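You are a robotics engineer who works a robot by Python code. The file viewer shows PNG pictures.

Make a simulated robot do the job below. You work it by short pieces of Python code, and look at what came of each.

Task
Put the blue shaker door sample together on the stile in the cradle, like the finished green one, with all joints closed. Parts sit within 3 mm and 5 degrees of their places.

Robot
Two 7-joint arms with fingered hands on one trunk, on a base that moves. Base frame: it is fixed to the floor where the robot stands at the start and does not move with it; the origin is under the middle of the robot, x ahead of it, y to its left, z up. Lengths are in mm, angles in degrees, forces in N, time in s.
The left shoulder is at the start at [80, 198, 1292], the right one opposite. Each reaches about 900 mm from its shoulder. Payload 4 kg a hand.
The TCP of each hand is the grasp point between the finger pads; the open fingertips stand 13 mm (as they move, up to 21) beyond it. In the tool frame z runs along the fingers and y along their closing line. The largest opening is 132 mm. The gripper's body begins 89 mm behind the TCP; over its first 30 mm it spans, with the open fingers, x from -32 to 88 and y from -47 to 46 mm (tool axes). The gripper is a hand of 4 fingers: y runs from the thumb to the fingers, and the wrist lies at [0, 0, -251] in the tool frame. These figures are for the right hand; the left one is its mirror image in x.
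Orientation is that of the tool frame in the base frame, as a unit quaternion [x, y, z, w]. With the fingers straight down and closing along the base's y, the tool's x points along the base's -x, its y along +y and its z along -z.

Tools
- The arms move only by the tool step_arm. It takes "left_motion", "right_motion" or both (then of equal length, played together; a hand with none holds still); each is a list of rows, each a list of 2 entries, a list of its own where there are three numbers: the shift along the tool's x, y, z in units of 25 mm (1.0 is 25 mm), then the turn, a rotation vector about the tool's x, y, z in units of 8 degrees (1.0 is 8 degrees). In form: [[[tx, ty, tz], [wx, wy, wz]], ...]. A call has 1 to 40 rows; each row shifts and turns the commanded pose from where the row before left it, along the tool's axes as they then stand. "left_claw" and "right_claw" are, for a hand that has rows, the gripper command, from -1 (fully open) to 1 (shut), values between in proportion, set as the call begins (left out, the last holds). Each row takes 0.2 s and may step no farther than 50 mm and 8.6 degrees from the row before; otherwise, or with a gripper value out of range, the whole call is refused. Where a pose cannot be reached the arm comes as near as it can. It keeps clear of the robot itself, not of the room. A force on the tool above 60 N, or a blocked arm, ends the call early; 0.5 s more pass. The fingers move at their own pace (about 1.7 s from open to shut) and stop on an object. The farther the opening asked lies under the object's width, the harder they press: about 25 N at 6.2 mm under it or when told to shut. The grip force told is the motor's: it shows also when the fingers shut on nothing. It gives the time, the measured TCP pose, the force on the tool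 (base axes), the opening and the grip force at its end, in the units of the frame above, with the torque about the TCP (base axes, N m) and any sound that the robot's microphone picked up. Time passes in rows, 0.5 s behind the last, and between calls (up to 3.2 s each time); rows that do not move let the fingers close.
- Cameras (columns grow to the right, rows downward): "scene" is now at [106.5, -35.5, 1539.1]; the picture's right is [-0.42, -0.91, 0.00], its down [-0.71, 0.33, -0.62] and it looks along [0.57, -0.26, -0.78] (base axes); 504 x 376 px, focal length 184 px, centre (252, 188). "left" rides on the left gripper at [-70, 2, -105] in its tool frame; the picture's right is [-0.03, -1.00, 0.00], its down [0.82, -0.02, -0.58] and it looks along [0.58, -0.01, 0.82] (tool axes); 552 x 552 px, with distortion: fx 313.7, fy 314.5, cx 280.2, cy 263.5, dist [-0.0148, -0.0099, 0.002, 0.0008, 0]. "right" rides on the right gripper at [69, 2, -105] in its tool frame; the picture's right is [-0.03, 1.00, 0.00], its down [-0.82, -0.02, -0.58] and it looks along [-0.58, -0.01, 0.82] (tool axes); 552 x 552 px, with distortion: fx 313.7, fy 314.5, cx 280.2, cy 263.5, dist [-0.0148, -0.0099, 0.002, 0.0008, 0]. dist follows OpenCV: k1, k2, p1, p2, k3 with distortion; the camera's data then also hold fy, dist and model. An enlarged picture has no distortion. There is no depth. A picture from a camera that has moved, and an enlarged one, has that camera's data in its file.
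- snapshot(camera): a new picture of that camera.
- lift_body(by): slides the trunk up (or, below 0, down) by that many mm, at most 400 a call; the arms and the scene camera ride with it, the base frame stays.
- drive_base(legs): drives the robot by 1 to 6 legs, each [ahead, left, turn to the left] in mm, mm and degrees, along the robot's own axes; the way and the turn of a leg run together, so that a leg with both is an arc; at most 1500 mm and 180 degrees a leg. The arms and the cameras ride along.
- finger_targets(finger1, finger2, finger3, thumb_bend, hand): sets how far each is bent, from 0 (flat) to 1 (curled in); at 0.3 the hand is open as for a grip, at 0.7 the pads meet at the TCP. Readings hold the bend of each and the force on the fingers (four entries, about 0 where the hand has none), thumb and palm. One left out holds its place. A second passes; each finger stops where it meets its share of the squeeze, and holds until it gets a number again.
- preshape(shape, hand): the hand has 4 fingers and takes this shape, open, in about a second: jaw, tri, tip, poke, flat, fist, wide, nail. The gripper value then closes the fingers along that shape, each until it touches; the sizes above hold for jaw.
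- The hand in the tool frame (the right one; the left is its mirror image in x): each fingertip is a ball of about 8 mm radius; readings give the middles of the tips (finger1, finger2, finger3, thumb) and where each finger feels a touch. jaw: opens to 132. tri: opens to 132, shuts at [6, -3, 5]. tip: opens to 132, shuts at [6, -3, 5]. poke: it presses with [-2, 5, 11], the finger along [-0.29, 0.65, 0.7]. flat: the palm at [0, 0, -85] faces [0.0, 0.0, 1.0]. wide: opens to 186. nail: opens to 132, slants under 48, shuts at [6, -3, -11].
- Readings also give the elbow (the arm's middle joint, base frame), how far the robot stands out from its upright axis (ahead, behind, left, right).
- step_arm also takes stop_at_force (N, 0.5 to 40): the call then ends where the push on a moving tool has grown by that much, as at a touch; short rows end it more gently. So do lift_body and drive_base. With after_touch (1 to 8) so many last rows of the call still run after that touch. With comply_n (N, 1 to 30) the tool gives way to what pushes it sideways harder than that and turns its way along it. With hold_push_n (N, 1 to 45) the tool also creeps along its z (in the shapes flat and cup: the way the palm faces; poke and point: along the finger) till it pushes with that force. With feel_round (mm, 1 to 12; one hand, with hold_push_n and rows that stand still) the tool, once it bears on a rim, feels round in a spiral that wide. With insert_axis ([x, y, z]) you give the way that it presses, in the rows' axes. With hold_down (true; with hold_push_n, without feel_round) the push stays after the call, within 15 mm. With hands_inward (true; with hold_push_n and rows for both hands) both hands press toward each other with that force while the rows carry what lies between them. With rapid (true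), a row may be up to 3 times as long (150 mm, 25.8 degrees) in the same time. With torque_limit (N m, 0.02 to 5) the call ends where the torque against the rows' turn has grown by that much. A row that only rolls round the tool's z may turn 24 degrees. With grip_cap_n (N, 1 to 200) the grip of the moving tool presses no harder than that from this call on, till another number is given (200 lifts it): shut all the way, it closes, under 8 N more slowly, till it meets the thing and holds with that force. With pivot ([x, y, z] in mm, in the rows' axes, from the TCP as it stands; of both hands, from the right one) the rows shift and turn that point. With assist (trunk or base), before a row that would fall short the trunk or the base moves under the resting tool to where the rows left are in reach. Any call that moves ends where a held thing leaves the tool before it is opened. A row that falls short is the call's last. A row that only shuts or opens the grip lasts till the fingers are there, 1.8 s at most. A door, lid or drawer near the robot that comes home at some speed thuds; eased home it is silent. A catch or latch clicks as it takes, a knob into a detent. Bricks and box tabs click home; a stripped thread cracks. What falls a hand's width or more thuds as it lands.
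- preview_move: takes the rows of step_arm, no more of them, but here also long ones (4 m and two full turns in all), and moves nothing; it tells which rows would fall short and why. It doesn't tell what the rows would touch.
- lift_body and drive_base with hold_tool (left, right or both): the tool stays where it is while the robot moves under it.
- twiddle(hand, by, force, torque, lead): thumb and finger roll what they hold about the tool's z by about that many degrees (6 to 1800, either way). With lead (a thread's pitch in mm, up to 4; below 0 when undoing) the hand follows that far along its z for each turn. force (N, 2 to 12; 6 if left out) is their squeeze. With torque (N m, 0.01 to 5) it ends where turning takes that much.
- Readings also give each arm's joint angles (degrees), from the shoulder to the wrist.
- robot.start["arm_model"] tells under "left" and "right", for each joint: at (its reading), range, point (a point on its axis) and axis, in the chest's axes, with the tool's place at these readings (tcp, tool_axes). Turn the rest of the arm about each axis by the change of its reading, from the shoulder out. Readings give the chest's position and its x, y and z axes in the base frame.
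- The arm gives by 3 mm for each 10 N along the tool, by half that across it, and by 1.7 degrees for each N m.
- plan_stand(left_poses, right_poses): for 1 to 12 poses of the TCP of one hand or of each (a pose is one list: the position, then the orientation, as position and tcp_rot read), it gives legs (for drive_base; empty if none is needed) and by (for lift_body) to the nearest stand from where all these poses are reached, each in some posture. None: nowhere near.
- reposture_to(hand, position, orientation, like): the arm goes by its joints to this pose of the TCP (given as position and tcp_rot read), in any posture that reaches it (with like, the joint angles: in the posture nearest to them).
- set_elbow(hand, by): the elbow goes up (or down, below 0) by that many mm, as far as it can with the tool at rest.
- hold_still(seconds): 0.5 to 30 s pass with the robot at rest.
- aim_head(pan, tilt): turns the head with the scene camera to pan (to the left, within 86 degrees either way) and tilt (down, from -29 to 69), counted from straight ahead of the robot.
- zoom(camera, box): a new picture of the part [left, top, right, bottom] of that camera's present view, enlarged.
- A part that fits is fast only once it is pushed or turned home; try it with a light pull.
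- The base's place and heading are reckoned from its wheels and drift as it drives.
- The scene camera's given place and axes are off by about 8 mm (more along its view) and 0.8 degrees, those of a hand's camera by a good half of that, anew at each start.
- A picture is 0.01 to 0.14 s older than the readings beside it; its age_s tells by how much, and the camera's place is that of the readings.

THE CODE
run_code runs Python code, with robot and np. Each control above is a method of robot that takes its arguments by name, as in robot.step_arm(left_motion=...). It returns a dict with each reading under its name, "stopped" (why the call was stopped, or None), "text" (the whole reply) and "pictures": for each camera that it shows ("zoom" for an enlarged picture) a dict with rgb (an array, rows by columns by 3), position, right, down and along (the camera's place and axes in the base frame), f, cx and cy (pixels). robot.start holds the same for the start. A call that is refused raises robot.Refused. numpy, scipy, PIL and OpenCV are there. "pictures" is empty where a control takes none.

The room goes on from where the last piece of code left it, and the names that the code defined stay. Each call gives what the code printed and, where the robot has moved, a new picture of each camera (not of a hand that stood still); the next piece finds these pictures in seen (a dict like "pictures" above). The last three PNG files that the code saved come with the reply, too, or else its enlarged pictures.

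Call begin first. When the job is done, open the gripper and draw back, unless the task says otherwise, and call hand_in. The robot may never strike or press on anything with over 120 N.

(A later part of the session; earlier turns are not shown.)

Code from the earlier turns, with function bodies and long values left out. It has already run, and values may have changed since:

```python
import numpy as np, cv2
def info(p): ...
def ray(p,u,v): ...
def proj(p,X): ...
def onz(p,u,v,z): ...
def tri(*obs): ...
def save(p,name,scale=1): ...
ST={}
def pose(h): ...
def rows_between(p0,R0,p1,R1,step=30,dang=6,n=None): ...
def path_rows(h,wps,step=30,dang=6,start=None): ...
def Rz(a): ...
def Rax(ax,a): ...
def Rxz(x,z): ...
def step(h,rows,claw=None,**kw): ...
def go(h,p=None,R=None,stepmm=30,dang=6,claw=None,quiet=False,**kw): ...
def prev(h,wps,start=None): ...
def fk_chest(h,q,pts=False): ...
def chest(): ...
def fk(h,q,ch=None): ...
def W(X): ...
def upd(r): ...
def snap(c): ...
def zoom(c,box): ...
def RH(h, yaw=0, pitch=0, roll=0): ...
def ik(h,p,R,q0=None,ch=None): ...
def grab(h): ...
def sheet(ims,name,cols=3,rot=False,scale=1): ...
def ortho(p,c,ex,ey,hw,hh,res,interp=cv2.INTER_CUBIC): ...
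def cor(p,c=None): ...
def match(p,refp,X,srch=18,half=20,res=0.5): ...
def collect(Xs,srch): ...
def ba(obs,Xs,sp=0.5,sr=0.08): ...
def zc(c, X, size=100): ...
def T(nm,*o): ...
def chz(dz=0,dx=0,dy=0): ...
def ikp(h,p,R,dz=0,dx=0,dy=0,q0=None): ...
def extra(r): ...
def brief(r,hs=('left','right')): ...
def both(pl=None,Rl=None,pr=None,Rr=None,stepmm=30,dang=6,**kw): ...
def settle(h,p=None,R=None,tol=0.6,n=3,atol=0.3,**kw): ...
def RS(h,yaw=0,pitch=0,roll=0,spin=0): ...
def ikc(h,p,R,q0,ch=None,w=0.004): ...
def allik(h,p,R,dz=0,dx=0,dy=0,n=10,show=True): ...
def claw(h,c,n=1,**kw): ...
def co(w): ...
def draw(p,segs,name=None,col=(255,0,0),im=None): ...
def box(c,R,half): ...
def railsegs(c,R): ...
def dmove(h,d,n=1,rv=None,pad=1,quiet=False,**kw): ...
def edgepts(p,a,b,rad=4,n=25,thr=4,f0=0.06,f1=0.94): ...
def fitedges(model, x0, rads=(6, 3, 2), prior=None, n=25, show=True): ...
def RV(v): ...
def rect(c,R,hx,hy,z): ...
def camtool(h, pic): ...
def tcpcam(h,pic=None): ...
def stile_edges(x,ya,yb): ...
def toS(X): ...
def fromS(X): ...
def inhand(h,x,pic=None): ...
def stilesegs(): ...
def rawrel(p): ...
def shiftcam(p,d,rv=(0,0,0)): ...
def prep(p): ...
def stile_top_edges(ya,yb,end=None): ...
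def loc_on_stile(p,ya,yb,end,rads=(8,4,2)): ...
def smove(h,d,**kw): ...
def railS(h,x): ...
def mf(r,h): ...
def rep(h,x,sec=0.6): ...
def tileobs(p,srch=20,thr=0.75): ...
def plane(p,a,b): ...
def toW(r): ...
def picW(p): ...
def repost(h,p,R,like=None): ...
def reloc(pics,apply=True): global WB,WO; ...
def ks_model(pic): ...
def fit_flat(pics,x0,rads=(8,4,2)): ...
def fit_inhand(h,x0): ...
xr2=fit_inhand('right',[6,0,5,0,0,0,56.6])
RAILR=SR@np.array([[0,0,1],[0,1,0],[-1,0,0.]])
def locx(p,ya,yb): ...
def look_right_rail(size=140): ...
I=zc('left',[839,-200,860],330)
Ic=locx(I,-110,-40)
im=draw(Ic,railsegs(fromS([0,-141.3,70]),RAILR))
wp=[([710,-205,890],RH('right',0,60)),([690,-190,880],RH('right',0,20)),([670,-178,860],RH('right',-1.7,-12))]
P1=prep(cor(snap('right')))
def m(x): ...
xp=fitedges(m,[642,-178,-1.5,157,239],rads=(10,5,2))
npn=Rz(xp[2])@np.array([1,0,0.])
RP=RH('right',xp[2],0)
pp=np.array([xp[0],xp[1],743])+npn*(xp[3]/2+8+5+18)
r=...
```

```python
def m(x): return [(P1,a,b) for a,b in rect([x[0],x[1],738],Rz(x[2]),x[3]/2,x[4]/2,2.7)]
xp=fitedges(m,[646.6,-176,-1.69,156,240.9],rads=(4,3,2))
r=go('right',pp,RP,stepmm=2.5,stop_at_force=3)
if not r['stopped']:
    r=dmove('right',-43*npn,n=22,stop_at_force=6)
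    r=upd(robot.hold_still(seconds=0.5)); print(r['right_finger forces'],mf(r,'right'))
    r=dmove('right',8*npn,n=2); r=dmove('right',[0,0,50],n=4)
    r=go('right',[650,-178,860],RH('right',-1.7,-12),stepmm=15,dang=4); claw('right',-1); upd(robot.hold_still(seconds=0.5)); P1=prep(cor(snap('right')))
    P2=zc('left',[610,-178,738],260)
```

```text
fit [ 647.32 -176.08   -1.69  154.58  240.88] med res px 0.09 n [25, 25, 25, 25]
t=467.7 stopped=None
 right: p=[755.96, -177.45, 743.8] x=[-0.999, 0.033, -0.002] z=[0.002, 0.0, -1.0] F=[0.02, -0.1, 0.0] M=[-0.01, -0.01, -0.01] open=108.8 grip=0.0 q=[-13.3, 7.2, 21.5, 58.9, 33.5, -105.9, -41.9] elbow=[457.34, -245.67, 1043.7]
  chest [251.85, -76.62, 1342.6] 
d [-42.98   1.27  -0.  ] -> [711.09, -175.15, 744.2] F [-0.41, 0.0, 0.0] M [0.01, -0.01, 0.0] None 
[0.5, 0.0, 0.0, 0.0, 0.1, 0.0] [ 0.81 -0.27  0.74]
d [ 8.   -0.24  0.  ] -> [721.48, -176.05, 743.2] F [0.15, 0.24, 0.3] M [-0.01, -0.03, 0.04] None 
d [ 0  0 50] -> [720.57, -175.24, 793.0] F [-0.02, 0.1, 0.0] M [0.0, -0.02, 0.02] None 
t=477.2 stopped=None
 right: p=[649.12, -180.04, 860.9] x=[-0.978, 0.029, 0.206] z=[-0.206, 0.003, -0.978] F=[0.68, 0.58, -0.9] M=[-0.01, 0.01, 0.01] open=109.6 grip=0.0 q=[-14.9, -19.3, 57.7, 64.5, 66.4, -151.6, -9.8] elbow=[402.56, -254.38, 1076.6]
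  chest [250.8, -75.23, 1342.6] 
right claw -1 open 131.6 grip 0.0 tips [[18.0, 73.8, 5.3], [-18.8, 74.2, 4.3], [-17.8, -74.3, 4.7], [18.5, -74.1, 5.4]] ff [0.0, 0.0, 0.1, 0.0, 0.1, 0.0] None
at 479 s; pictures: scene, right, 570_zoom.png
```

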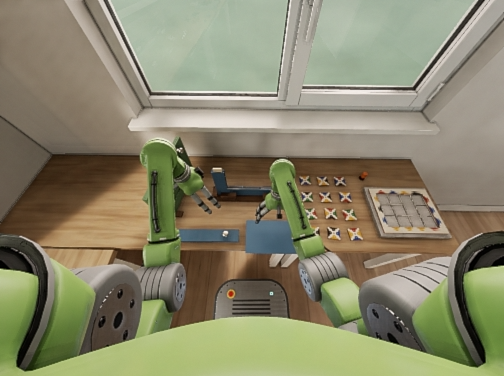

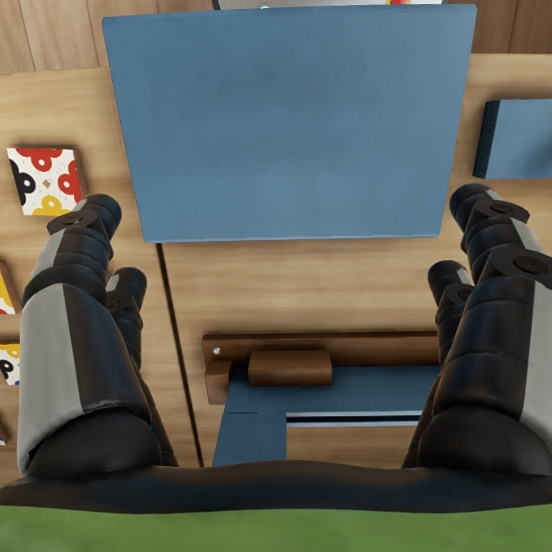

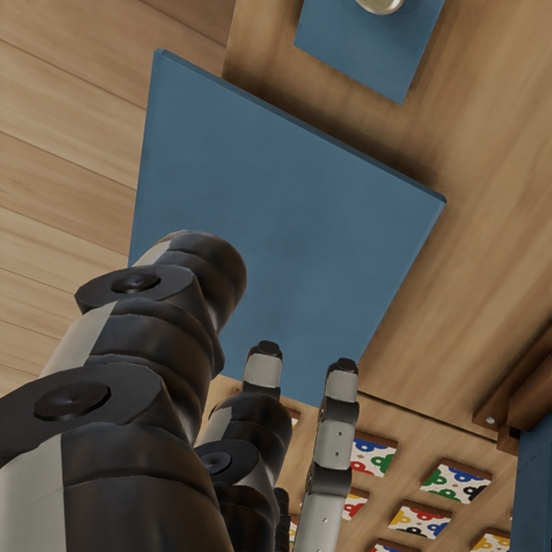

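```python
xp=fitedges(m,[609,-175,-1.69,155,240.9],rads=(8,4,2))
r=upd(robot.drive_base(legs=[[-240,0,0]])); brief(r)
Z1=zc('scene',[760,-480,720],110); reloc([Z1],False)
npn=Rz(xp[2])@np.array([1,0,0.])
RPIN=Rxz(Rz(xp[2])@[0,1,0],npn)   # fingers forward, closing vertically, camera on the left
PPIN=np.array([xp[0],xp[1],738])-npn*(xp[3]/2-14+5); print(PPIN)
for dz in(0,-100,-200): allik('right',PPIN,RPIN,dz)
```

```text
fit [ 606.81 -173.76   -1.71  154.24  240.33] med res px 0.11 n [25, 25, 25, 21]
t=480.5 stopped=None
 left: p=[461.0, 94.16, 985.5] x=[0.486, -0.835, 0.257] z=[0.126, -0.225, -0.966] F=[-0.26, 0.66, 0.4] M=[0.01, 0.02, -0.01] open=131.8 grip=0.1 q=[5.3, -37.1, 85.1, 69.3, 70.4, -142.4, -93.0] elbow=[134.2, 125.83, 1123.0]
 right: p=[410.85, -176.19, 859.1] x=[-0.977, 0.029, 0.21] z=[-0.21, 0.0, -0.978] F=[-0.26, 0.25, 0.5] M=[0.03, 0.02, -0.01] open=131.7 grip=0.0 q=[-14.8, -19.0, 57.7, 64.1, 66.5, -151.7, -9.7] elbow=[159.42, -250.36, 1074.1]
  chest [13.91, -71.98, 1342.3] 
reloc [ 1.9  -1.21  0.08  0.  ] [12] rms 0.02117520696408874
[ 538.71 -171.73  738.  ]
right [ 538.71 -171.73  738.  ] dz 0
     [ -29.   13.    2.   12. -125.  -79. -172.] j3 [ 123. -252. 1178.] elbow [ 193. -215. 1026.] wrist [ 287. -164.  738.]
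     [ -29.   27.  -14.    9. -124.  -85. -167.] j3 [ 156. -234. 1192.] elbow [ 218. -201. 1035.] wrist [ 287. -164.  738.]
     [-28.  12.  -5.  25.  13.  74. -38.] j3 [ 122. -253. 1178.] elbow [ 172. -226. 1016.] wrist [ 287. -164.  738.]
right [ 538.71 -171.73  738.  ] dz -100
     [ -29.  -12.    1.   75. -116.  -45.  147.] j3 [  58. -286. 1078.] elbow [  61. -285.  906.] wrist [ 287. -164.  738.]
     [-29. -16.  10.  69.  39.  46. -56.] j3 [  48. -292. 1081.] elbow [  63. -284.  910.] wrist [ 287. -164.  738.]
right [ 538.71 -171.73  738.  ] dz -200
     [-29. -21.   4.  99. -94. -36. 114.] j3 [  37. -298.  986.] elbow [  25. -304.  814.] wrist [ 287. -164.  738.]
     [-29. -22.   7.  97.  67.  36. -84.] j3 [  33. -300.  987.] elbow [  25. -304.  816.] wrist [ 287. -164.  738.]
at 480 s; pictures: scene, right, left, 574_zoom.png
```

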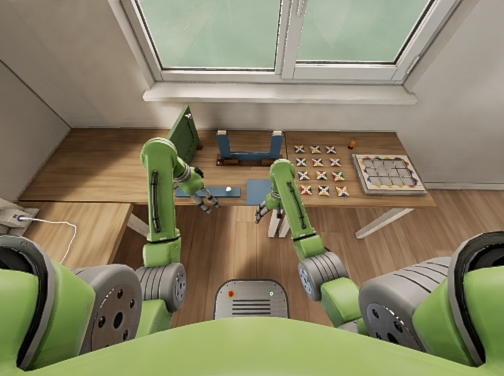

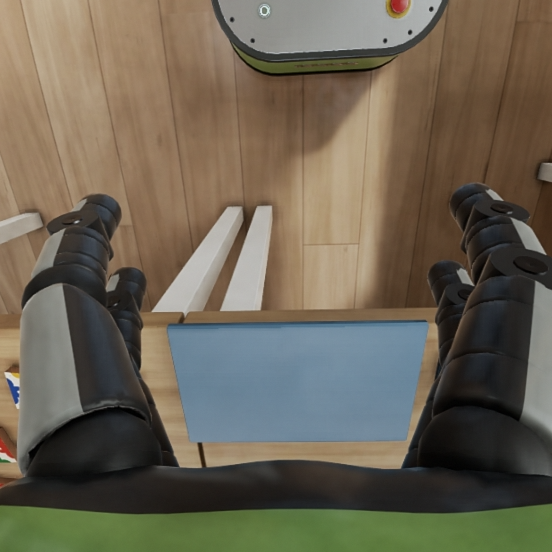

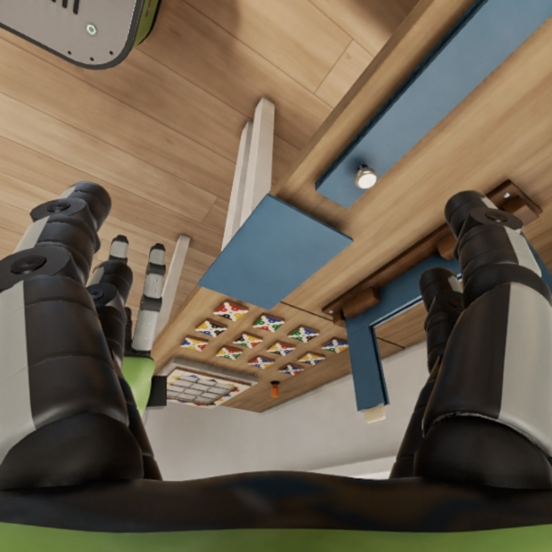

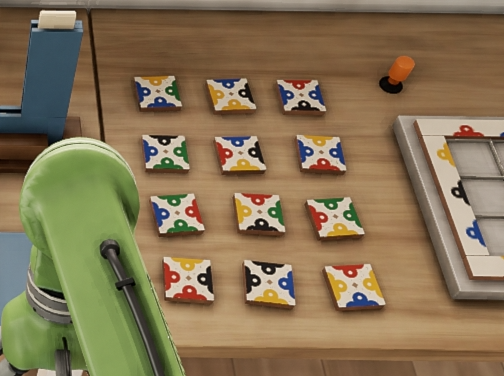

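```python
reloc([Z1])
def RPn(th,yaw=xp[2]): return Rz(yaw)@Rax([0,-1,0],th)@RH('right',-90,0)
claw('right',co(36))
wp=[([420,-172,880],RPn(0)),([470,-172,890],RPn(45)),([480,-170,900],RPn(90))]
r=prev('right',wp)
if 'every row' in r['text']:
    for w in wp:
        r=go('right',*w,stepmm=18,dang=5)
        if r['stopped']: break
```

```text
reloc [ 1.9  -1.21  0.08  0.  ] [12] rms 0.02117520696408874
right claw 0.45 open 33.3 grip 0.1 tips [[17.8, 21.7, 4.5], [-17.7, 22.1, 4.2], [-17.8, -22.2, 3.9], [18.0, -24.4, 5.5]] ff [0.0, 0.0, 0.0, 0.1, 0.1, 0.0] None 
every row is in reach
right fingertips at the last pose, as now bent (base frame): [[434.0, -257.0, 922.0], [424.0, -292.0, 922.0], [424.0, -292.0, 878.0], [434.0, -257.0, 876.0]]
t=487.5 stopped=None
 right: p=[420.25, -169.52, 880.7] x=[0.03, 1.0, 0.001] z=[-0.002, 0.001, -1.0] F=[0.19, -0.37, 0.0] M=[-0.01, -0.0, 0.01] open=36.0 grip=0.1 q=[-17.6, -33.6, 73.3, 63.1, 46.2, -128.7, 65.1] elbow=[125.46, -264.74, 1100.6]
  chest [9.64, -75.54, 1345.7] 
t=490.7 stopped=None
 right: p=[469.74, -174.66, 889.1] x=[0.029, 1.0, 0.003] z=[0.708, -0.019, -0.706] F=[-0.39, -0.09, -0.1] M=[0.02, 0.0, 0.02] open=36.1 grip=0.1 q=[-27.5, -46.2, 49.0, 95.4, -4.4, -69.2, 52.8] elbow=[16.77, -307.54, 1059.2]
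  chest [9.53, -74.64, 1340.4] 
t=493.0 stopped=None
 right: p=[480.1, -168.14, 900.6] x=[0.032, 0.999, -0.003] z=[0.999, -0.032, -0.004] F=[-0.0, -0.41, 0.6] M=[-0.0, -0.03, 0.03] open=36.1 grip=0.2 q=[-39.1, -30.1, 12.6, 90.5, -95.6, -50.4, 128.2] elbow=[8.14, -336.99, 1024.6]
  chest [9.6, -74.52, 1340.4]
at 493 s; pictures: scene, right, left
```

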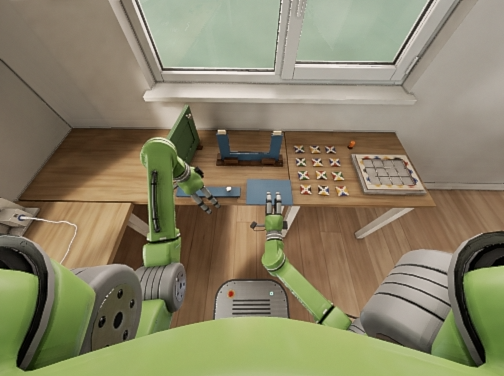

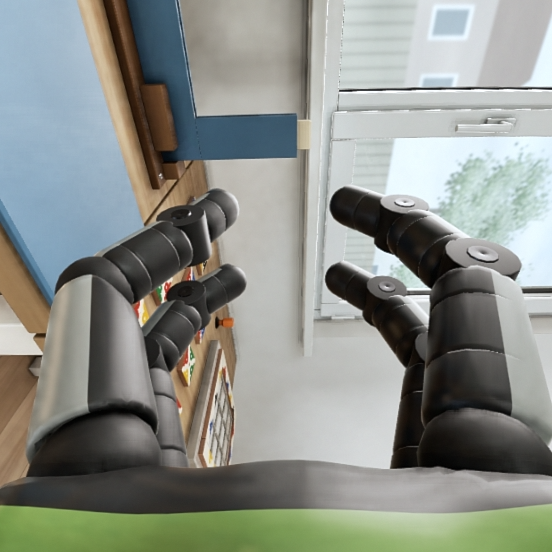

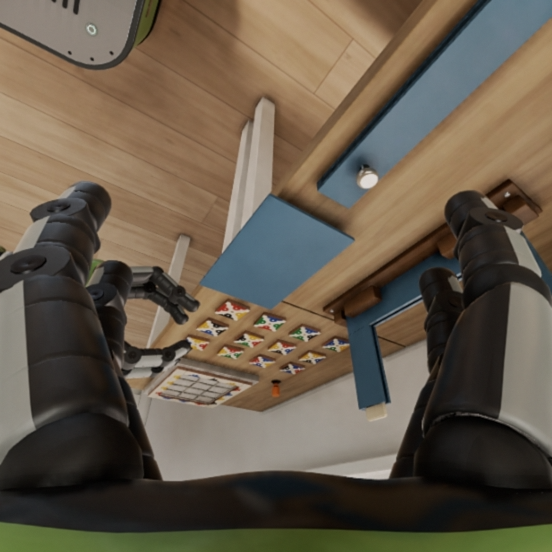

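```python
r=upd(robot.lift_body(by=-150)); brief(r)
r=prev('left',[([455,20,790],RH('left',-80,40))])
if 'every row' in r['text']: r=go('left',[455,20,790],RH('left',-80,40),stepmm=15,dang=4)
r=go('right',PPIN-35*npn,RPIN,stepmm=8); upd(robot.hold_still(seconds=0.8))
Q1=zc('left',[540,-150,738],130); Q2=cor(snap('right'))
def panelsegs(c,R): return box(c,R,(77.5,120.3,3))
sg=panelsegs([xp[0],xp[1],738],Rz(xp[2])); p,R=pose('right'); print(p,tcpcam('right')[0],ST['right_fingertips'])
sheet([draw(Q1,sg),draw(Q2,[s for s in sg if 0])],'a.png',2,rot=True,scale=1.4)
```

```text
t=495.2 stopped=None
 left: p=[456.76, 93.07, 837.1] x=[0.489, -0.833, 0.26] z=[0.13, -0.226, -0.965] F=[0.41, -0.0, -0.2] M=[0.0, -0.02, -0.03] open=131.8 grip=0.1 q=[5.3, -36.8, 85.1, 69.1, 70.6, -142.7, -92.8] elbow=[139.26, 126.93, 973.2]
 right: p=[478.6, -167.89, 749.9] x=[0.032, 0.999, -0.0] z=[0.999, -0.032, -0.002] F=[-0.22, 0.05, -0.4] M=[0.06, -0.02, 0.0] open=36.1 grip=0.0 q=[-39.0, -30.0, 12.3, 90.8, -95.4, -50.2, 127.9] elbow=[5.68, -335.32, 874.8]
  chest [9.7, -74.08, 1191.6] 
every row is in reach
left fingertips at the last pose, as now bent (base frame): [[373.0, -69.0, 774.0], [371.0, -97.0, 797.0], [519.0, -106.0, 797.0], [521.0, -78.0, 774.0]]
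t=498.1 stopped=None
 left: p=[456.58, 20.5, 789.3] x=[0.13, -0.755, 0.643] z=[0.106, -0.634, -0.766] F=[0.28, -0.75, 0.5] M=[-0.02, -0.01, -0.03] open=131.8 grip=0.1 q=[10.1, -31.5, 67.6, 69.8, 86.6, -127.7, -124.1] elbow=[129.65, 128.82, 932.6]
  chest [9.8, -74.06, 1191.6] 
t=499.4 stopped=None
 right: p=[506.5, -169.69, 738.0] x=[0.033, 0.999, -0.005] z=[0.999, -0.033, 0.004] F=[-0.05, 0.19, 1.1] M=[-0.01, 0.03, 0.03] open=36.1 grip=0.1 q=[-33.9, -25.1, 10.6, 86.4, -102.2, -45.7, 131.6] elbow=[20.72, -320.47, 868.8]
  chest [9.99, -74.01, 1191.6] 
[ 506.57 -169.57  737.7 ] [ 505.83 -170.33  739.56] [[17.7, 26.0, 5.4], [-18.1, 25.9, 4.2], [-18.3, -25.3, 5.3], [18.1, -25.7, 5.2]]
at 500 s; pictures: scene, right, left, a.png
```

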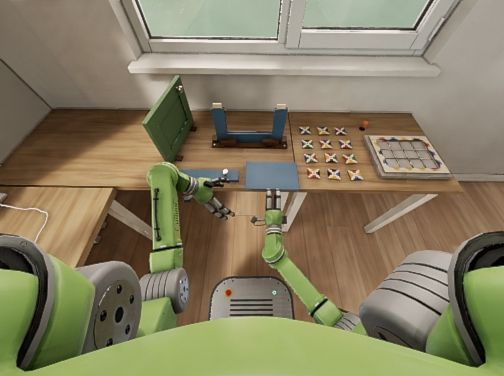

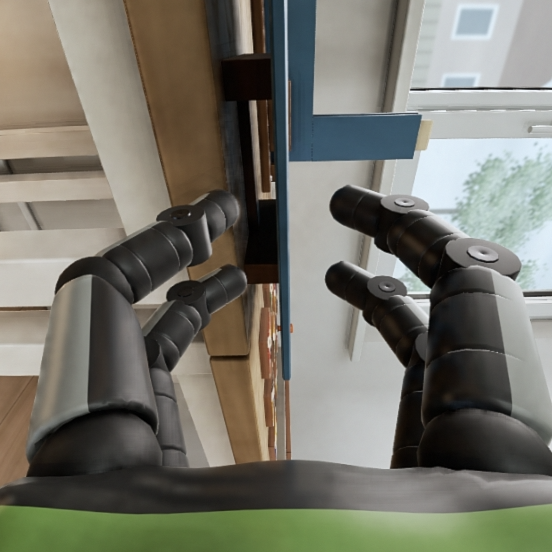

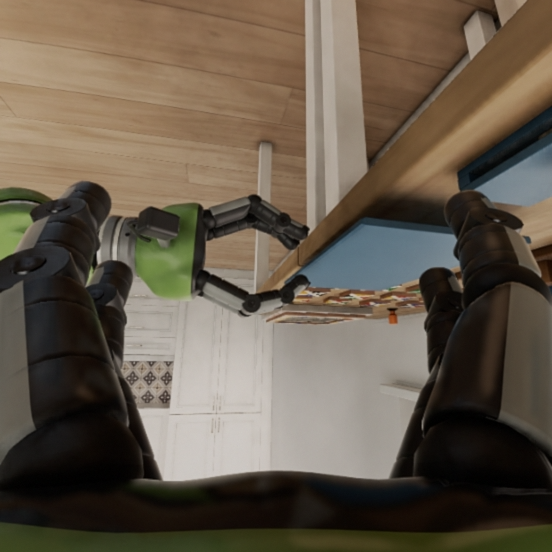

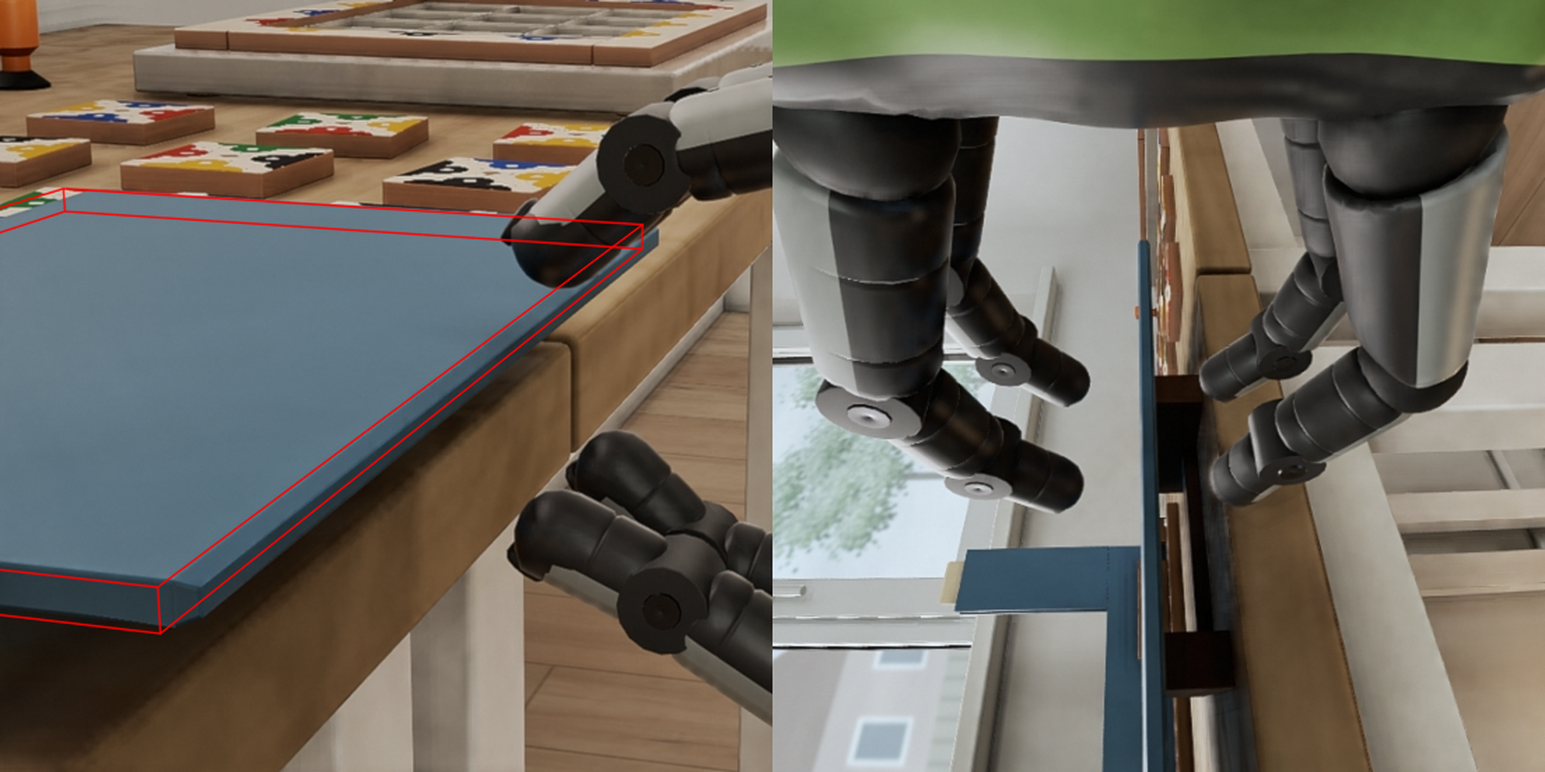

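```python
Q0=prep(cor(snap('left'))); prep(Q1)
print('corners',onz(Q1,552-206/1.4,552-586/1.4,740),onz(Q1,552-659/1.4,552-232/1.4,740))
Qr=zoom('right',[220,0,360,420]); 
a=T('near right corner',(Q1,552-659/1.4,552-239/1.4),(Q2,286,379))
b=onz(Q1,552-206/1.4,552-586/1.4,740); mid=(a+b)/2; mid[2]=738; print(mid,np.linalg.norm(a-b),np.degrees(np.arctan2(b[0]-a[0],b[1]-a[1])))
claw('right',co(20))
```

```text
corners [528.73 -55.38 740.  ] [ 521.17 -289.1   740.  ]
near right corner [ 520.67 -285.92  738.57] [0.4 0.4]
[ 524.7  -170.65  738.  ] 230.68912942749725 2.00204694514808
right claw 0.7 open 19.5 grip 0.0 tips [[17.9, 16.7, 4.7], [-18.1, 17.4, 4.8], [-17.7, -17.4, 5.6], [17.7, -17.5, 5.5]] ff [0.0, 0.0, 0.0, 0.0, 0.1, 0.0] None
at 501 s; pictures: scene, right, 594_zoom.png
```

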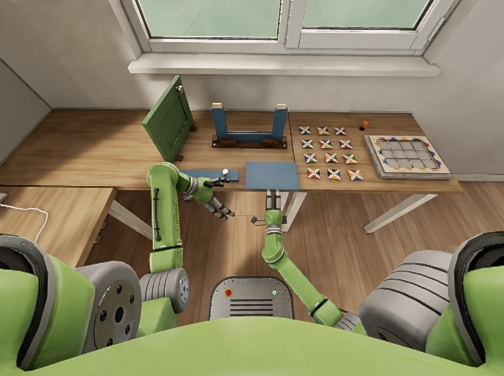

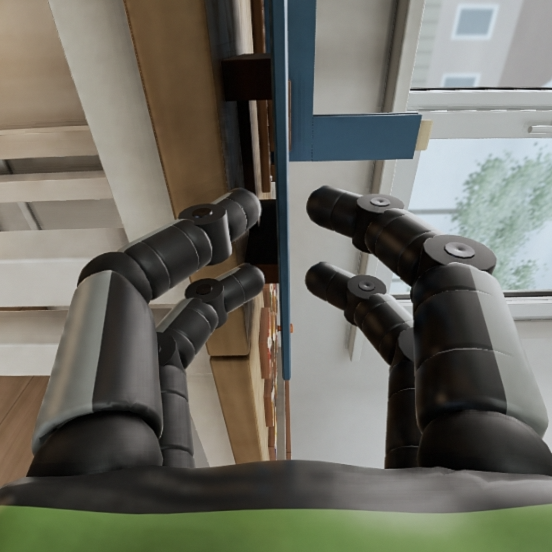

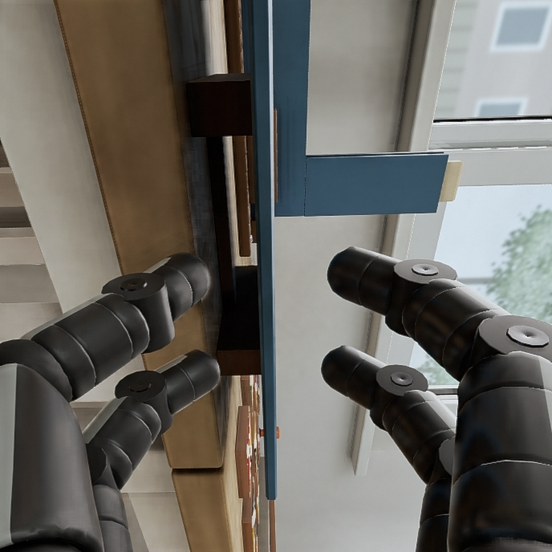

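```python
r=dmove('right',29.5*npn+[0,-1,-0.8],n=15,stop_at_force=3); upd(robot.hold_still(seconds=0.5))
Q1=zc('left',[540,-170,738],100)
if not r['stopped']:
    r=claw('right',1.0); r=upd(robot.hold_still(seconds=1)); brief(r,('right',)); print(r.get('right_touch'),mf(r,'right'))
Q3=zc('left',[540,-170,738],100); sheet([Q1,Q3],'a.png',2,rot=True,scale=1.3)
```

```text
d [29.49 -1.88 -0.8 ] -> [535.48, -172.57, 736.6] F [0.07, 0.12, -0.2] M [0.02, 0.0, 0.01] None 
right claw 1.0 open 2.4 grip 25.0 tips [[17.8, 9.1, 5.1], [-17.2, 8.2, 3.9], [-18.2, -7.3, 3.8], [18.2, -7.4, 4.1]] ff [23.2, 22.1, 21.8, 0.1, 23.6, 0.0] None 
t=507.8 stopped=None
 right: p=[535.68, -172.53, 736.7] x=[0.033, 0.999, -0.005] z=[0.999, -0.033, 0.004] F=[-0.89, 0.3, 1.1] M=[-0.03, 0.0, 0.02] open=2.4 grip=24.9 q=[-29.4, -20.8, 10.1, 83.2, -106.6, -40.7, 132.2] elbow=[36.66, -301.71, 861.1]
  chest [10.09, -73.99, 1191.6] 
[[18.2, 4.0, 4.8], [-17.9, 4.0, 3.7], [-18.3, -2.6, 4.2], [17.5, -1.8, 4.1]] [ 0.27 -0.02  0.19]
at 508 s; pictures: scene, right, a.png
```

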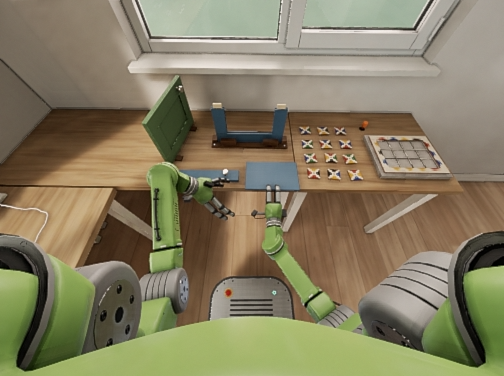

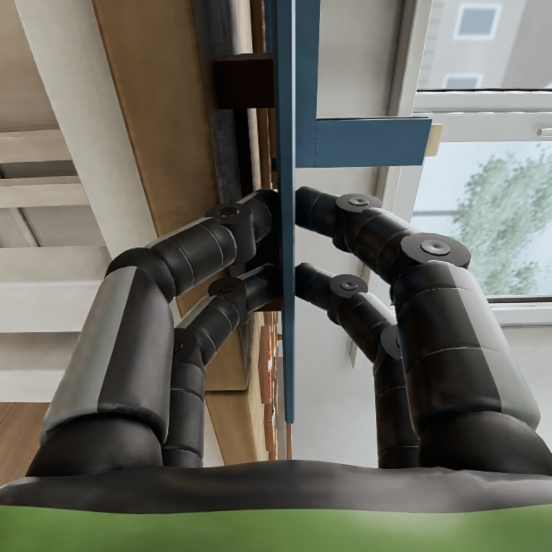

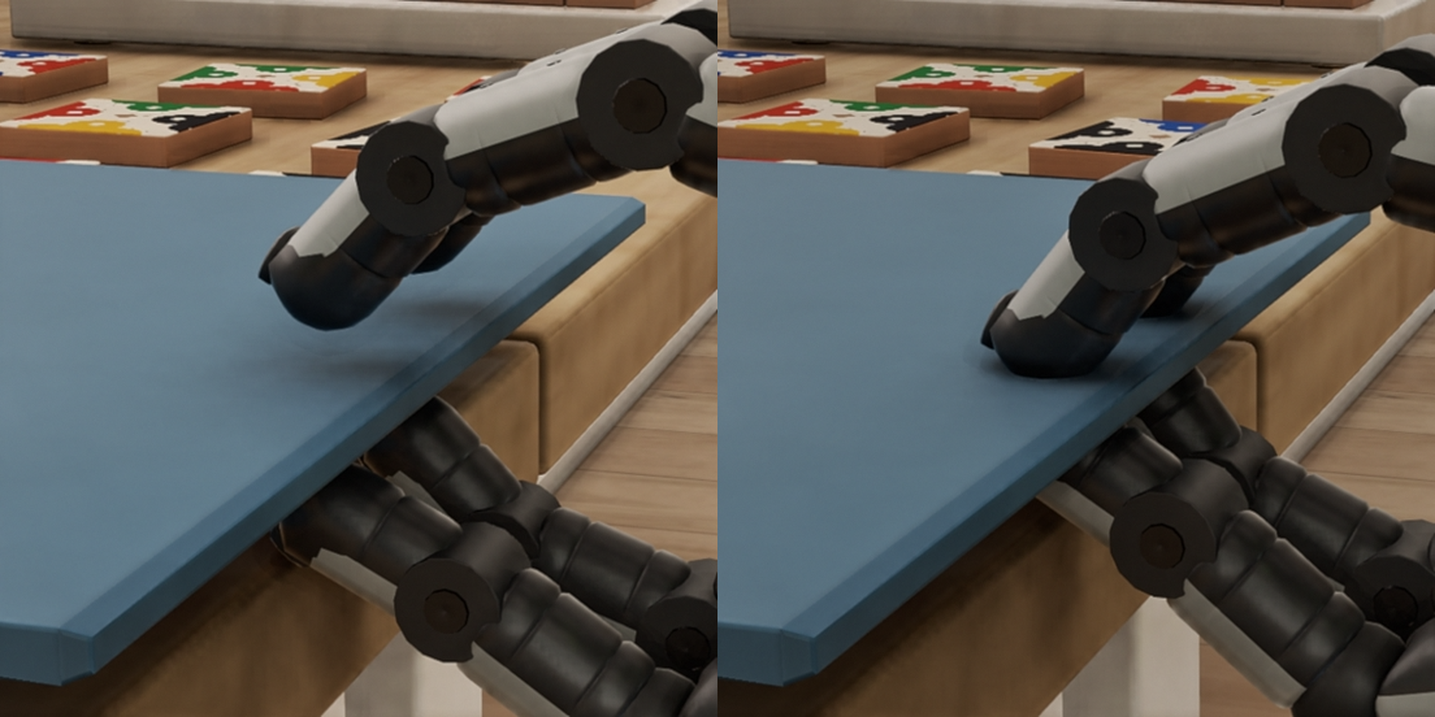

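```python
r=dmove('right',[0,0,20],n=10); r=upd(robot.hold_still(seconds=1.5)); print(mf(r,'right'),r['right_moment'],r['right_finger forces'],r['right_fingertips'])
Q3=zc('left',[590,-140,750],220)
```

```text
d [ 0  0 20] -> [536.95, -171.81, 757.6] F [-0.27, -0.17, -1.1] M [0.02, 0.1, 0.04] None 
[-0.03  0.06 -1.62] [0.0, 0.11, -0.02] [23.9, 22.3, 22.7, 0.0, 25.0, 0.0] [[17.8, 9.1, 5.1], [-18.2, 8.6, 4.6], [-18.2, -7.3, 3.8], [18.2, -7.4, 4.1]]
at 512 s; pictures: scene, right, 609_zoom.png
```

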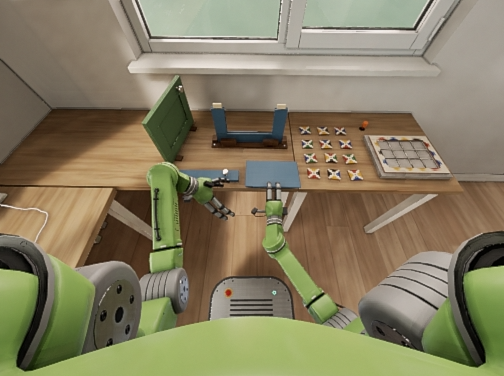

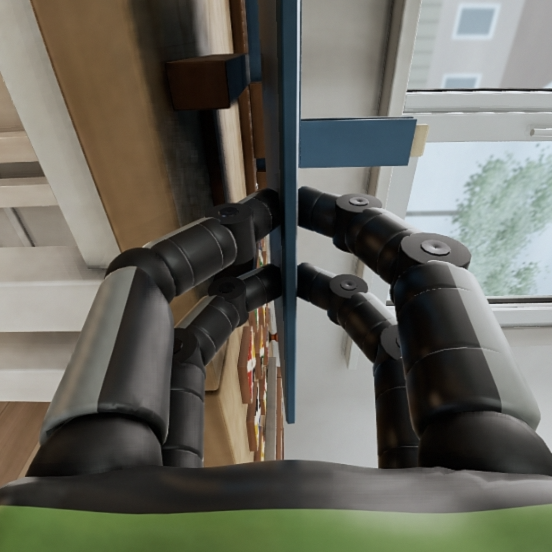

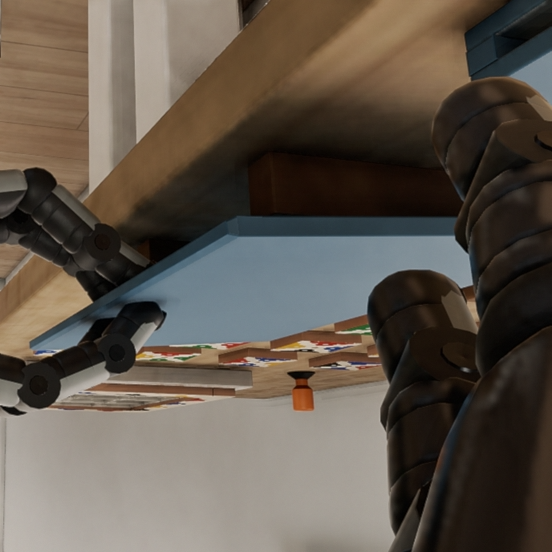

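```python
r=go('left',[455,90,800],RH('left',-80,35),stepmm=15)
r=dmove('right',[0,0,25],n=5)
r=upd(robot.lift_body(by=150)); brief(r)
wp=[([530,-172,940],RPn(60)),([500,-172,950],RPn(30)),([490,-172,950],RPn(0))]
r=prev('right',wp)
if 'every row' in r['text']:
    for w in wp:
        r=go('right',*w,stepmm=12,dang=3)
        if r['stopped']: break
r=upd(robot.hold_still(seconds=1.5)); print(mf(r,'right'),r['right_moment'],r['right_finger forces'],r['right_opening'])
```

```text
t=513.7 stopped=None
 left: p=[453.59, 90.04, 800.6] x=[0.143, -0.806, 0.575] z=[0.096, -0.567, -0.818] F=[-0.07, 0.7, -0.1] M=[0.01, 0.01, 0.03] open=131.8 grip=0.0 q=[18.5, -30.8, 73.6, 65.0, 91.4, -140.5, -121.7] elbow=[140.39, 137.18, 948.1]
  chest [8.33, -75.23, 1191.5] 
d [ 0  0 25] -> [535.49, -171.75, 782.4] F [0.49, 0.12, -1.3] M [0.01, 0.12, -0.01] None 
t=517.3 stopped=None
 left: p=[454.16, 91.52, 949.3] x=[0.141, -0.807, 0.574] z=[0.094, -0.566, -0.819] F=[0.15, 0.24, 0.0] M=[-0.02, -0.0, -0.02] open=131.8 grip=0.0 q=[18.5, -30.8, 73.7, 65.1, 91.5, -140.8, -121.5] elbow=[145.3, 138.57, 1097.8]
 right: p=[535.23, -171.09, 931.7] x=[0.032, 0.999, -0.004] z=[0.999, -0.032, -0.001] F=[-0.0, -0.41, -1.0] M=[-0.02, 0.13, -0.01] open=3.6 grip=25.0 q=[-29.5, -27.4, 17.9, 89.8, -96.2, -37.4, 117.9] elbow=[24.72, -305.52, 1016.5]
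  chest [11.51, -75.6, 1340.0] 
every row is in reach
right fingertips at the last pose, as now bent (base frame): [[446.0, -264.0, 945.0], [437.0, -299.0, 946.0], [422.0, -295.0, 946.0], [431.0, -260.0, 946.0]]
t=519.7 stopped=None
 right: p=[531.36, -172.95, 941.1] x=[0.024, 1.0, -0.001] z=[0.867, -0.022, -0.497] F=[-0.19, -0.05, -1.7] M=[0.02, 0.14, 0.01] open=4.3 grip=25.1 q=[-25.7, -45.8, 54.8, 88.2, -19.6, -52.6, 52.9] elbow=[33.54, -300.71, 1060.4]
  chest [11.41, -75.62, 1340.0] 
t=522.3 stopped=None
 right: p=[498.48, -172.25, 951.3] x=[0.028, 1.0, -0.001] z=[0.5, -0.015, -0.866] F=[-0.79, 0.73, -1.2] M=[0.02, 0.07, 0.02] open=4.4 grip=24.8 q=[-20.7, -43.9, 76.6, 77.5, 19.2, -98.5, 50.8] elbow=[91.65, -273.83, 1094.7]
  chest [11.7, -75.55, 1340.0] 
t=525.0 stopped=None
 right: p=[491.09, -170.22, 948.3] x=[0.03, 1.0, -0.003] z=[-0.003, -0.003, -1.0] F=[-0.15, -0.24, -1.7] M=[0.0, -0.02, 0.01] open=4.3 grip=25.3 q=[-14.7, -20.1, 87.7, 38.8, 50.4, -135.1, 66.3] elbow=[195.98, -245.36, 1149.4]
  chest [11.1, -74.77, 1338.9] 
[-0.14 -0.09 -1.69] [-0.01, -0.02, 0.01] [23.9, 22.4, 22.2, 0.0, 24.0, 0.1] 4.3
at 527 s; pictures: scene, right, left
```

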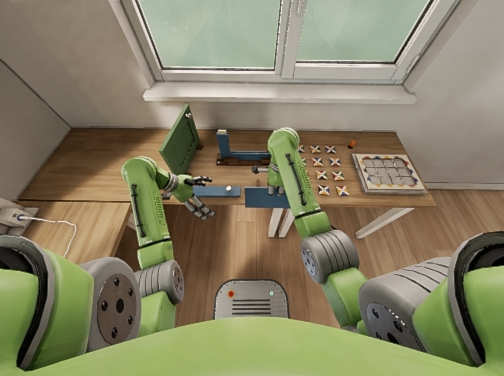

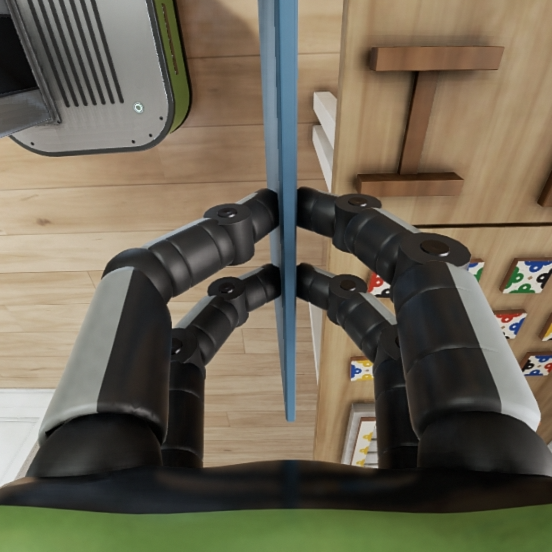

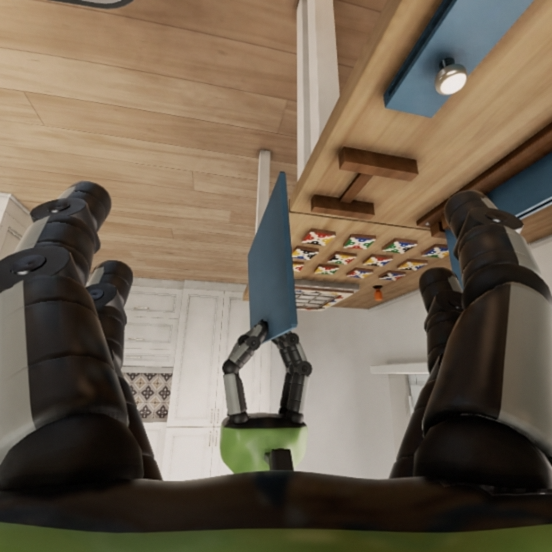

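```python
r=upd(robot.lift_body(by=60)); 
r=upd(robot.drive_base(legs=[[255,0,0]])); brief(r); print(r['trunk travel left (down, up)'])
upd(robot.hold_still(seconds=1))
pa=zc('left',[770,-480,720],200); pb=cor(snap('right')); Z1=zc('scene',[760,-480,720],130)
for p in(pa,pb,Z1):
    try: reloc([p],False)
    except Exception as e: print(e)
```

```text
t=530.6 stopped=None
 left: p=[711.39, 90.44, 1009.7] x=[0.143, -0.806, 0.575] z=[0.096, -0.567, -0.818] F=[0.51, -0.39, 0.6] M=[-0.0, 0.02, 0.01] open=131.8 grip=0.1 q=[18.5, -31.7, 75.4, 64.2, 91.6, -140.8, -121.5] elbow=[396.67, 139.16, 1158.9]
 right: p=[748.27, -172.35, 1008.1] x=[0.027, 1.0, -0.002] z=[-0.001, -0.002, -1.0] F=[0.87, 0.21, -0.8] M=[-0.03, 0.0, 0.01] open=3.6 grip=25.0 q=[-14.7, -19.9, 87.0, 39.8, 51.0, -136.0, 67.0] elbow=[452.53, -247.01, 1207.2]
  chest [268.52, -76.63, 1397.1] 
[-806.0, 34.0]
reloc [-0.29 -2.41  0.16  0.05] [7] rms 0.11753928823793304
reloc [-0.51  1.6   0.21 -0.  ] [2] rms 0.015714989369953327
reloc [-1.25  0.63  0.09  0.  ] [5] rms 0.02126986854955607
at 532 s; pictures: scene, right, left, 624_zoom.png, 627_zoom.png
```

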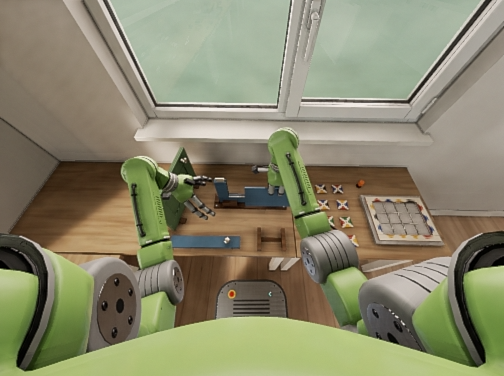

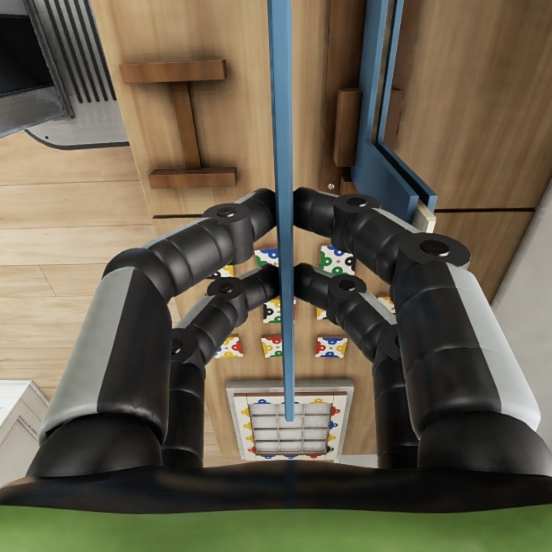

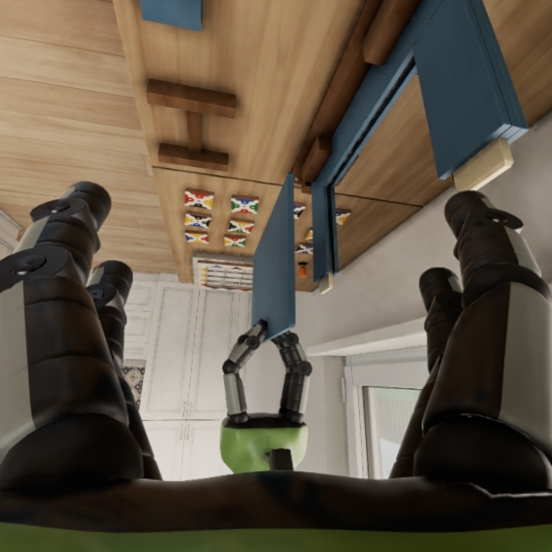

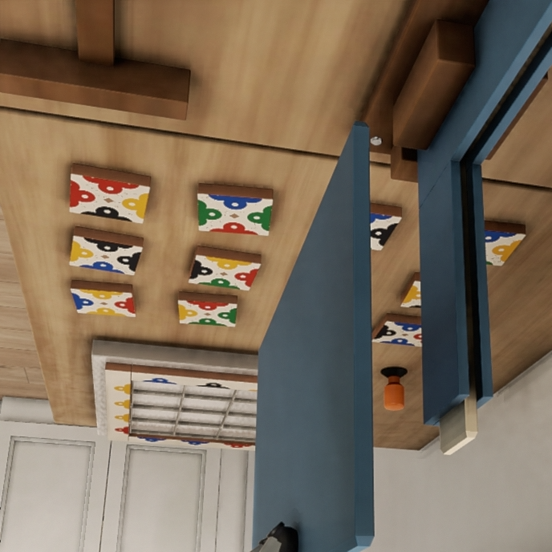

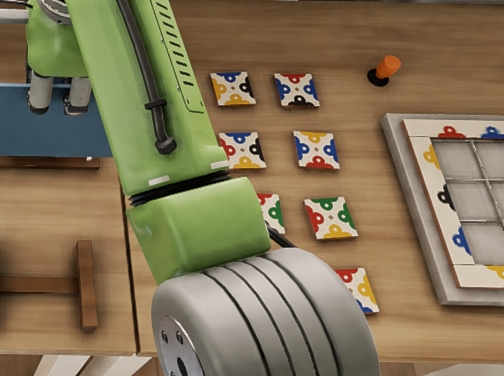

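```python
reloc([pa,pb,Z1])
r=go('left',[640,150,1000],RH('left',-60,35),stepmm=15)
r=upd(robot.lift_body(by=28)); brief(r)
RPV=RH('right',-91.67,0)
top=fromS([0,0,160+14+144])
wp=[([760,-130,top[2]],RPV),(top,RPV),(fromS([0,0,135]),RPV)]
r=prev('right',wp); print(top)
```

```text
reloc [-0.53  0.23  0.23  0.26] [7, 2, 5] rms 0.5031750065002537
t=534.1 stopped=stopped in row 6 (left hand): the arm was blocked (arm near the robot's body); the commanded pose is now the measured one
 left: p=[669.16, 124.53, 1006.3] x=[0.307, -0.758, 0.576] z=[0.215, -0.534, -0.818] F=[-0.02, 0.1, -0.9] M=[0.02, 0.0, 0.01] open=131.8 grip=0.1 q=[27.6, -41.5, 72.9, 80.7, 94.7, -143.8, -114.3] elbow=[349.71, 121.74, 1131.4]
  chest [265.77, -78.57, 1382.0] 
t=535.1 stopped=None
 left: p=[667.76, 124.39, 1034.0] x=[0.306, -0.758, 0.576] z=[0.218, -0.533, -0.818] F=[-0.1, -0.02, -0.5] M=[0.0, -0.01, 0.0] open=131.8 grip=0.1 q=[27.5, -41.9, 73.5, 80.4, 94.8, -143.9, -114.2] elbow=[349.39, 121.36, 1159.6]
 right: p=[745.44, -172.55, 1036.3] x=[0.023, 1.0, -0.002] z=[-0.001, -0.002, -1.0] F=[-0.39, -0.1, -1.5] M=[-0.0, 0.02, 0.0] open=3.6 grip=24.8 q=[-14.7, -20.2, 92.0, 35.7, 51.8, -137.0, 67.7] elbow=[449.65, -247.37, 1233.2]
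  chest [262.93, -79.57, 1407.5] 
every row is in reach
right fingertips at the last pose, as now bent (base frame): [[813.0, -251.0, 911.0], [803.0, -286.0, 911.0], [788.0, -282.0, 910.0], [797.0, -247.0, 911.0]]
[ 842.43  -74.73 1097.38]
at 535 s; pictures: scene, right, left
```

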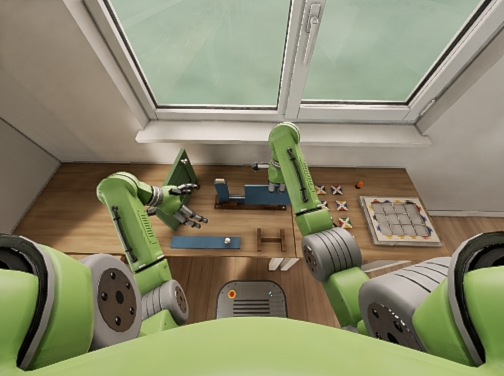

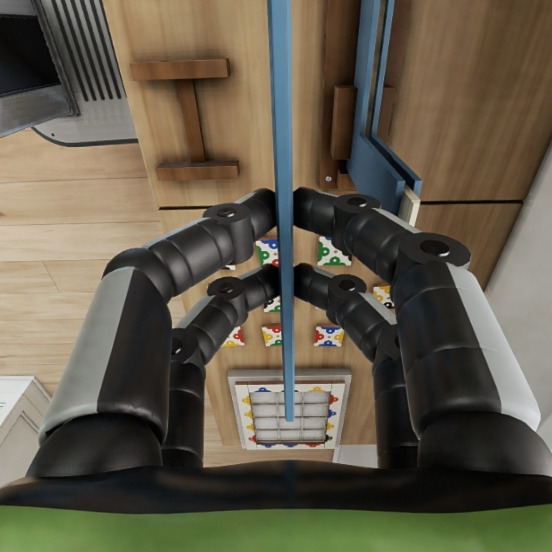

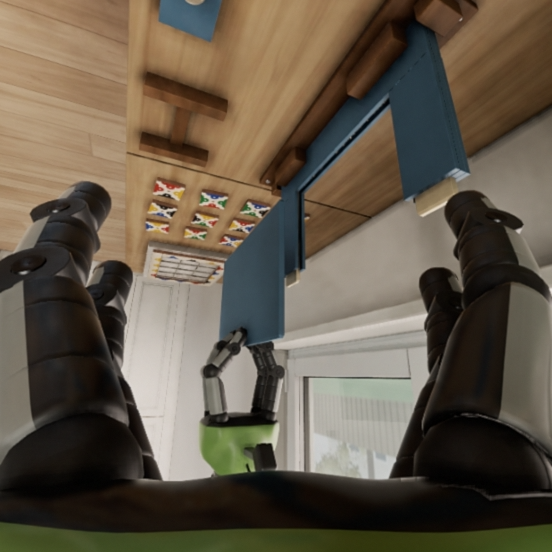

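```python
for w in wp[:2]:
    r=go('right',*w,stepmm=10,dang=3)
    if r['stopped']: break
r=upd(robot.hold_still(seconds=2)); brief(r)
V1=zc('left',[845,20,940],150); V2=zc('left',[838,-180,940],95); V0=cor(snap('left'))
```

```text
t=537.8 stopped=None
 right: p=[759.73, -128.88, 1095.1] x=[0.023, 1.0, -0.002] z=[-0.001, -0.002, -1.0] F=[0.12, -0.49, -1.7] M=[-0.01, -0.0, -0.01] open=3.2 grip=24.9 q=[-19.6, -8.0, 93.6, 28.3, 62.4, -150.7, 83.2] elbow=[481.09, -226.16, 1258.7]
  chest [265.68, -77.35, 1400.6] 
t=538.4 stopped=stopped in row 1 (left hand): the arm was blocked (arm near the robot's body); the commanded pose is now the measured one
 right: p=[759.95, -128.93, 1095.3] x=[0.023, 1.0, -0.002] z=[-0.001, -0.002, -1.0] F=[0.99, -0.27, -1.8] M=[-0.01, -0.01, 0.01] open=3.2 grip=25.4 q=[-19.6, -8.0, 93.6, 28.3, 62.4, -150.7, 83.2] elbow=[481.09, -226.16, 1258.7]
  chest [265.7, -77.45, 1400.6] 
t=540.4 stopped=None
 left: p=[667.83, 124.51, 1034.2] x=[0.306, -0.758, 0.576] z=[0.215, -0.534, -0.817] F=[-0.24, 0.97, 0.3] M=[0.01, 0.02, 0.01] open=131.8 grip=0.1 q=[27.5, -43.2, 76.3, 79.2, 95.1, -144.2, -113.8] elbow=[350.76, 117.88, 1159.3]
 right: p=[759.85, -128.95, 1095.3] x=[0.023, 1.0, -0.002] z=[-0.001, -0.002, -1.0] F=[0.27, 0.58, -2.0] M=[-0.01, 0.04, -0.02] open=3.2 grip=25.3 q=[-19.6, -8.0, 93.6, 28.3, 62.4, -150.7, 83.2] elbow=[481.09, -226.16, 1258.7]
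  chest [265.6, -77.47, 1400.6]
at 540 s; pictures: scene, right, 638_zoom.png, 640_zoom.png
```

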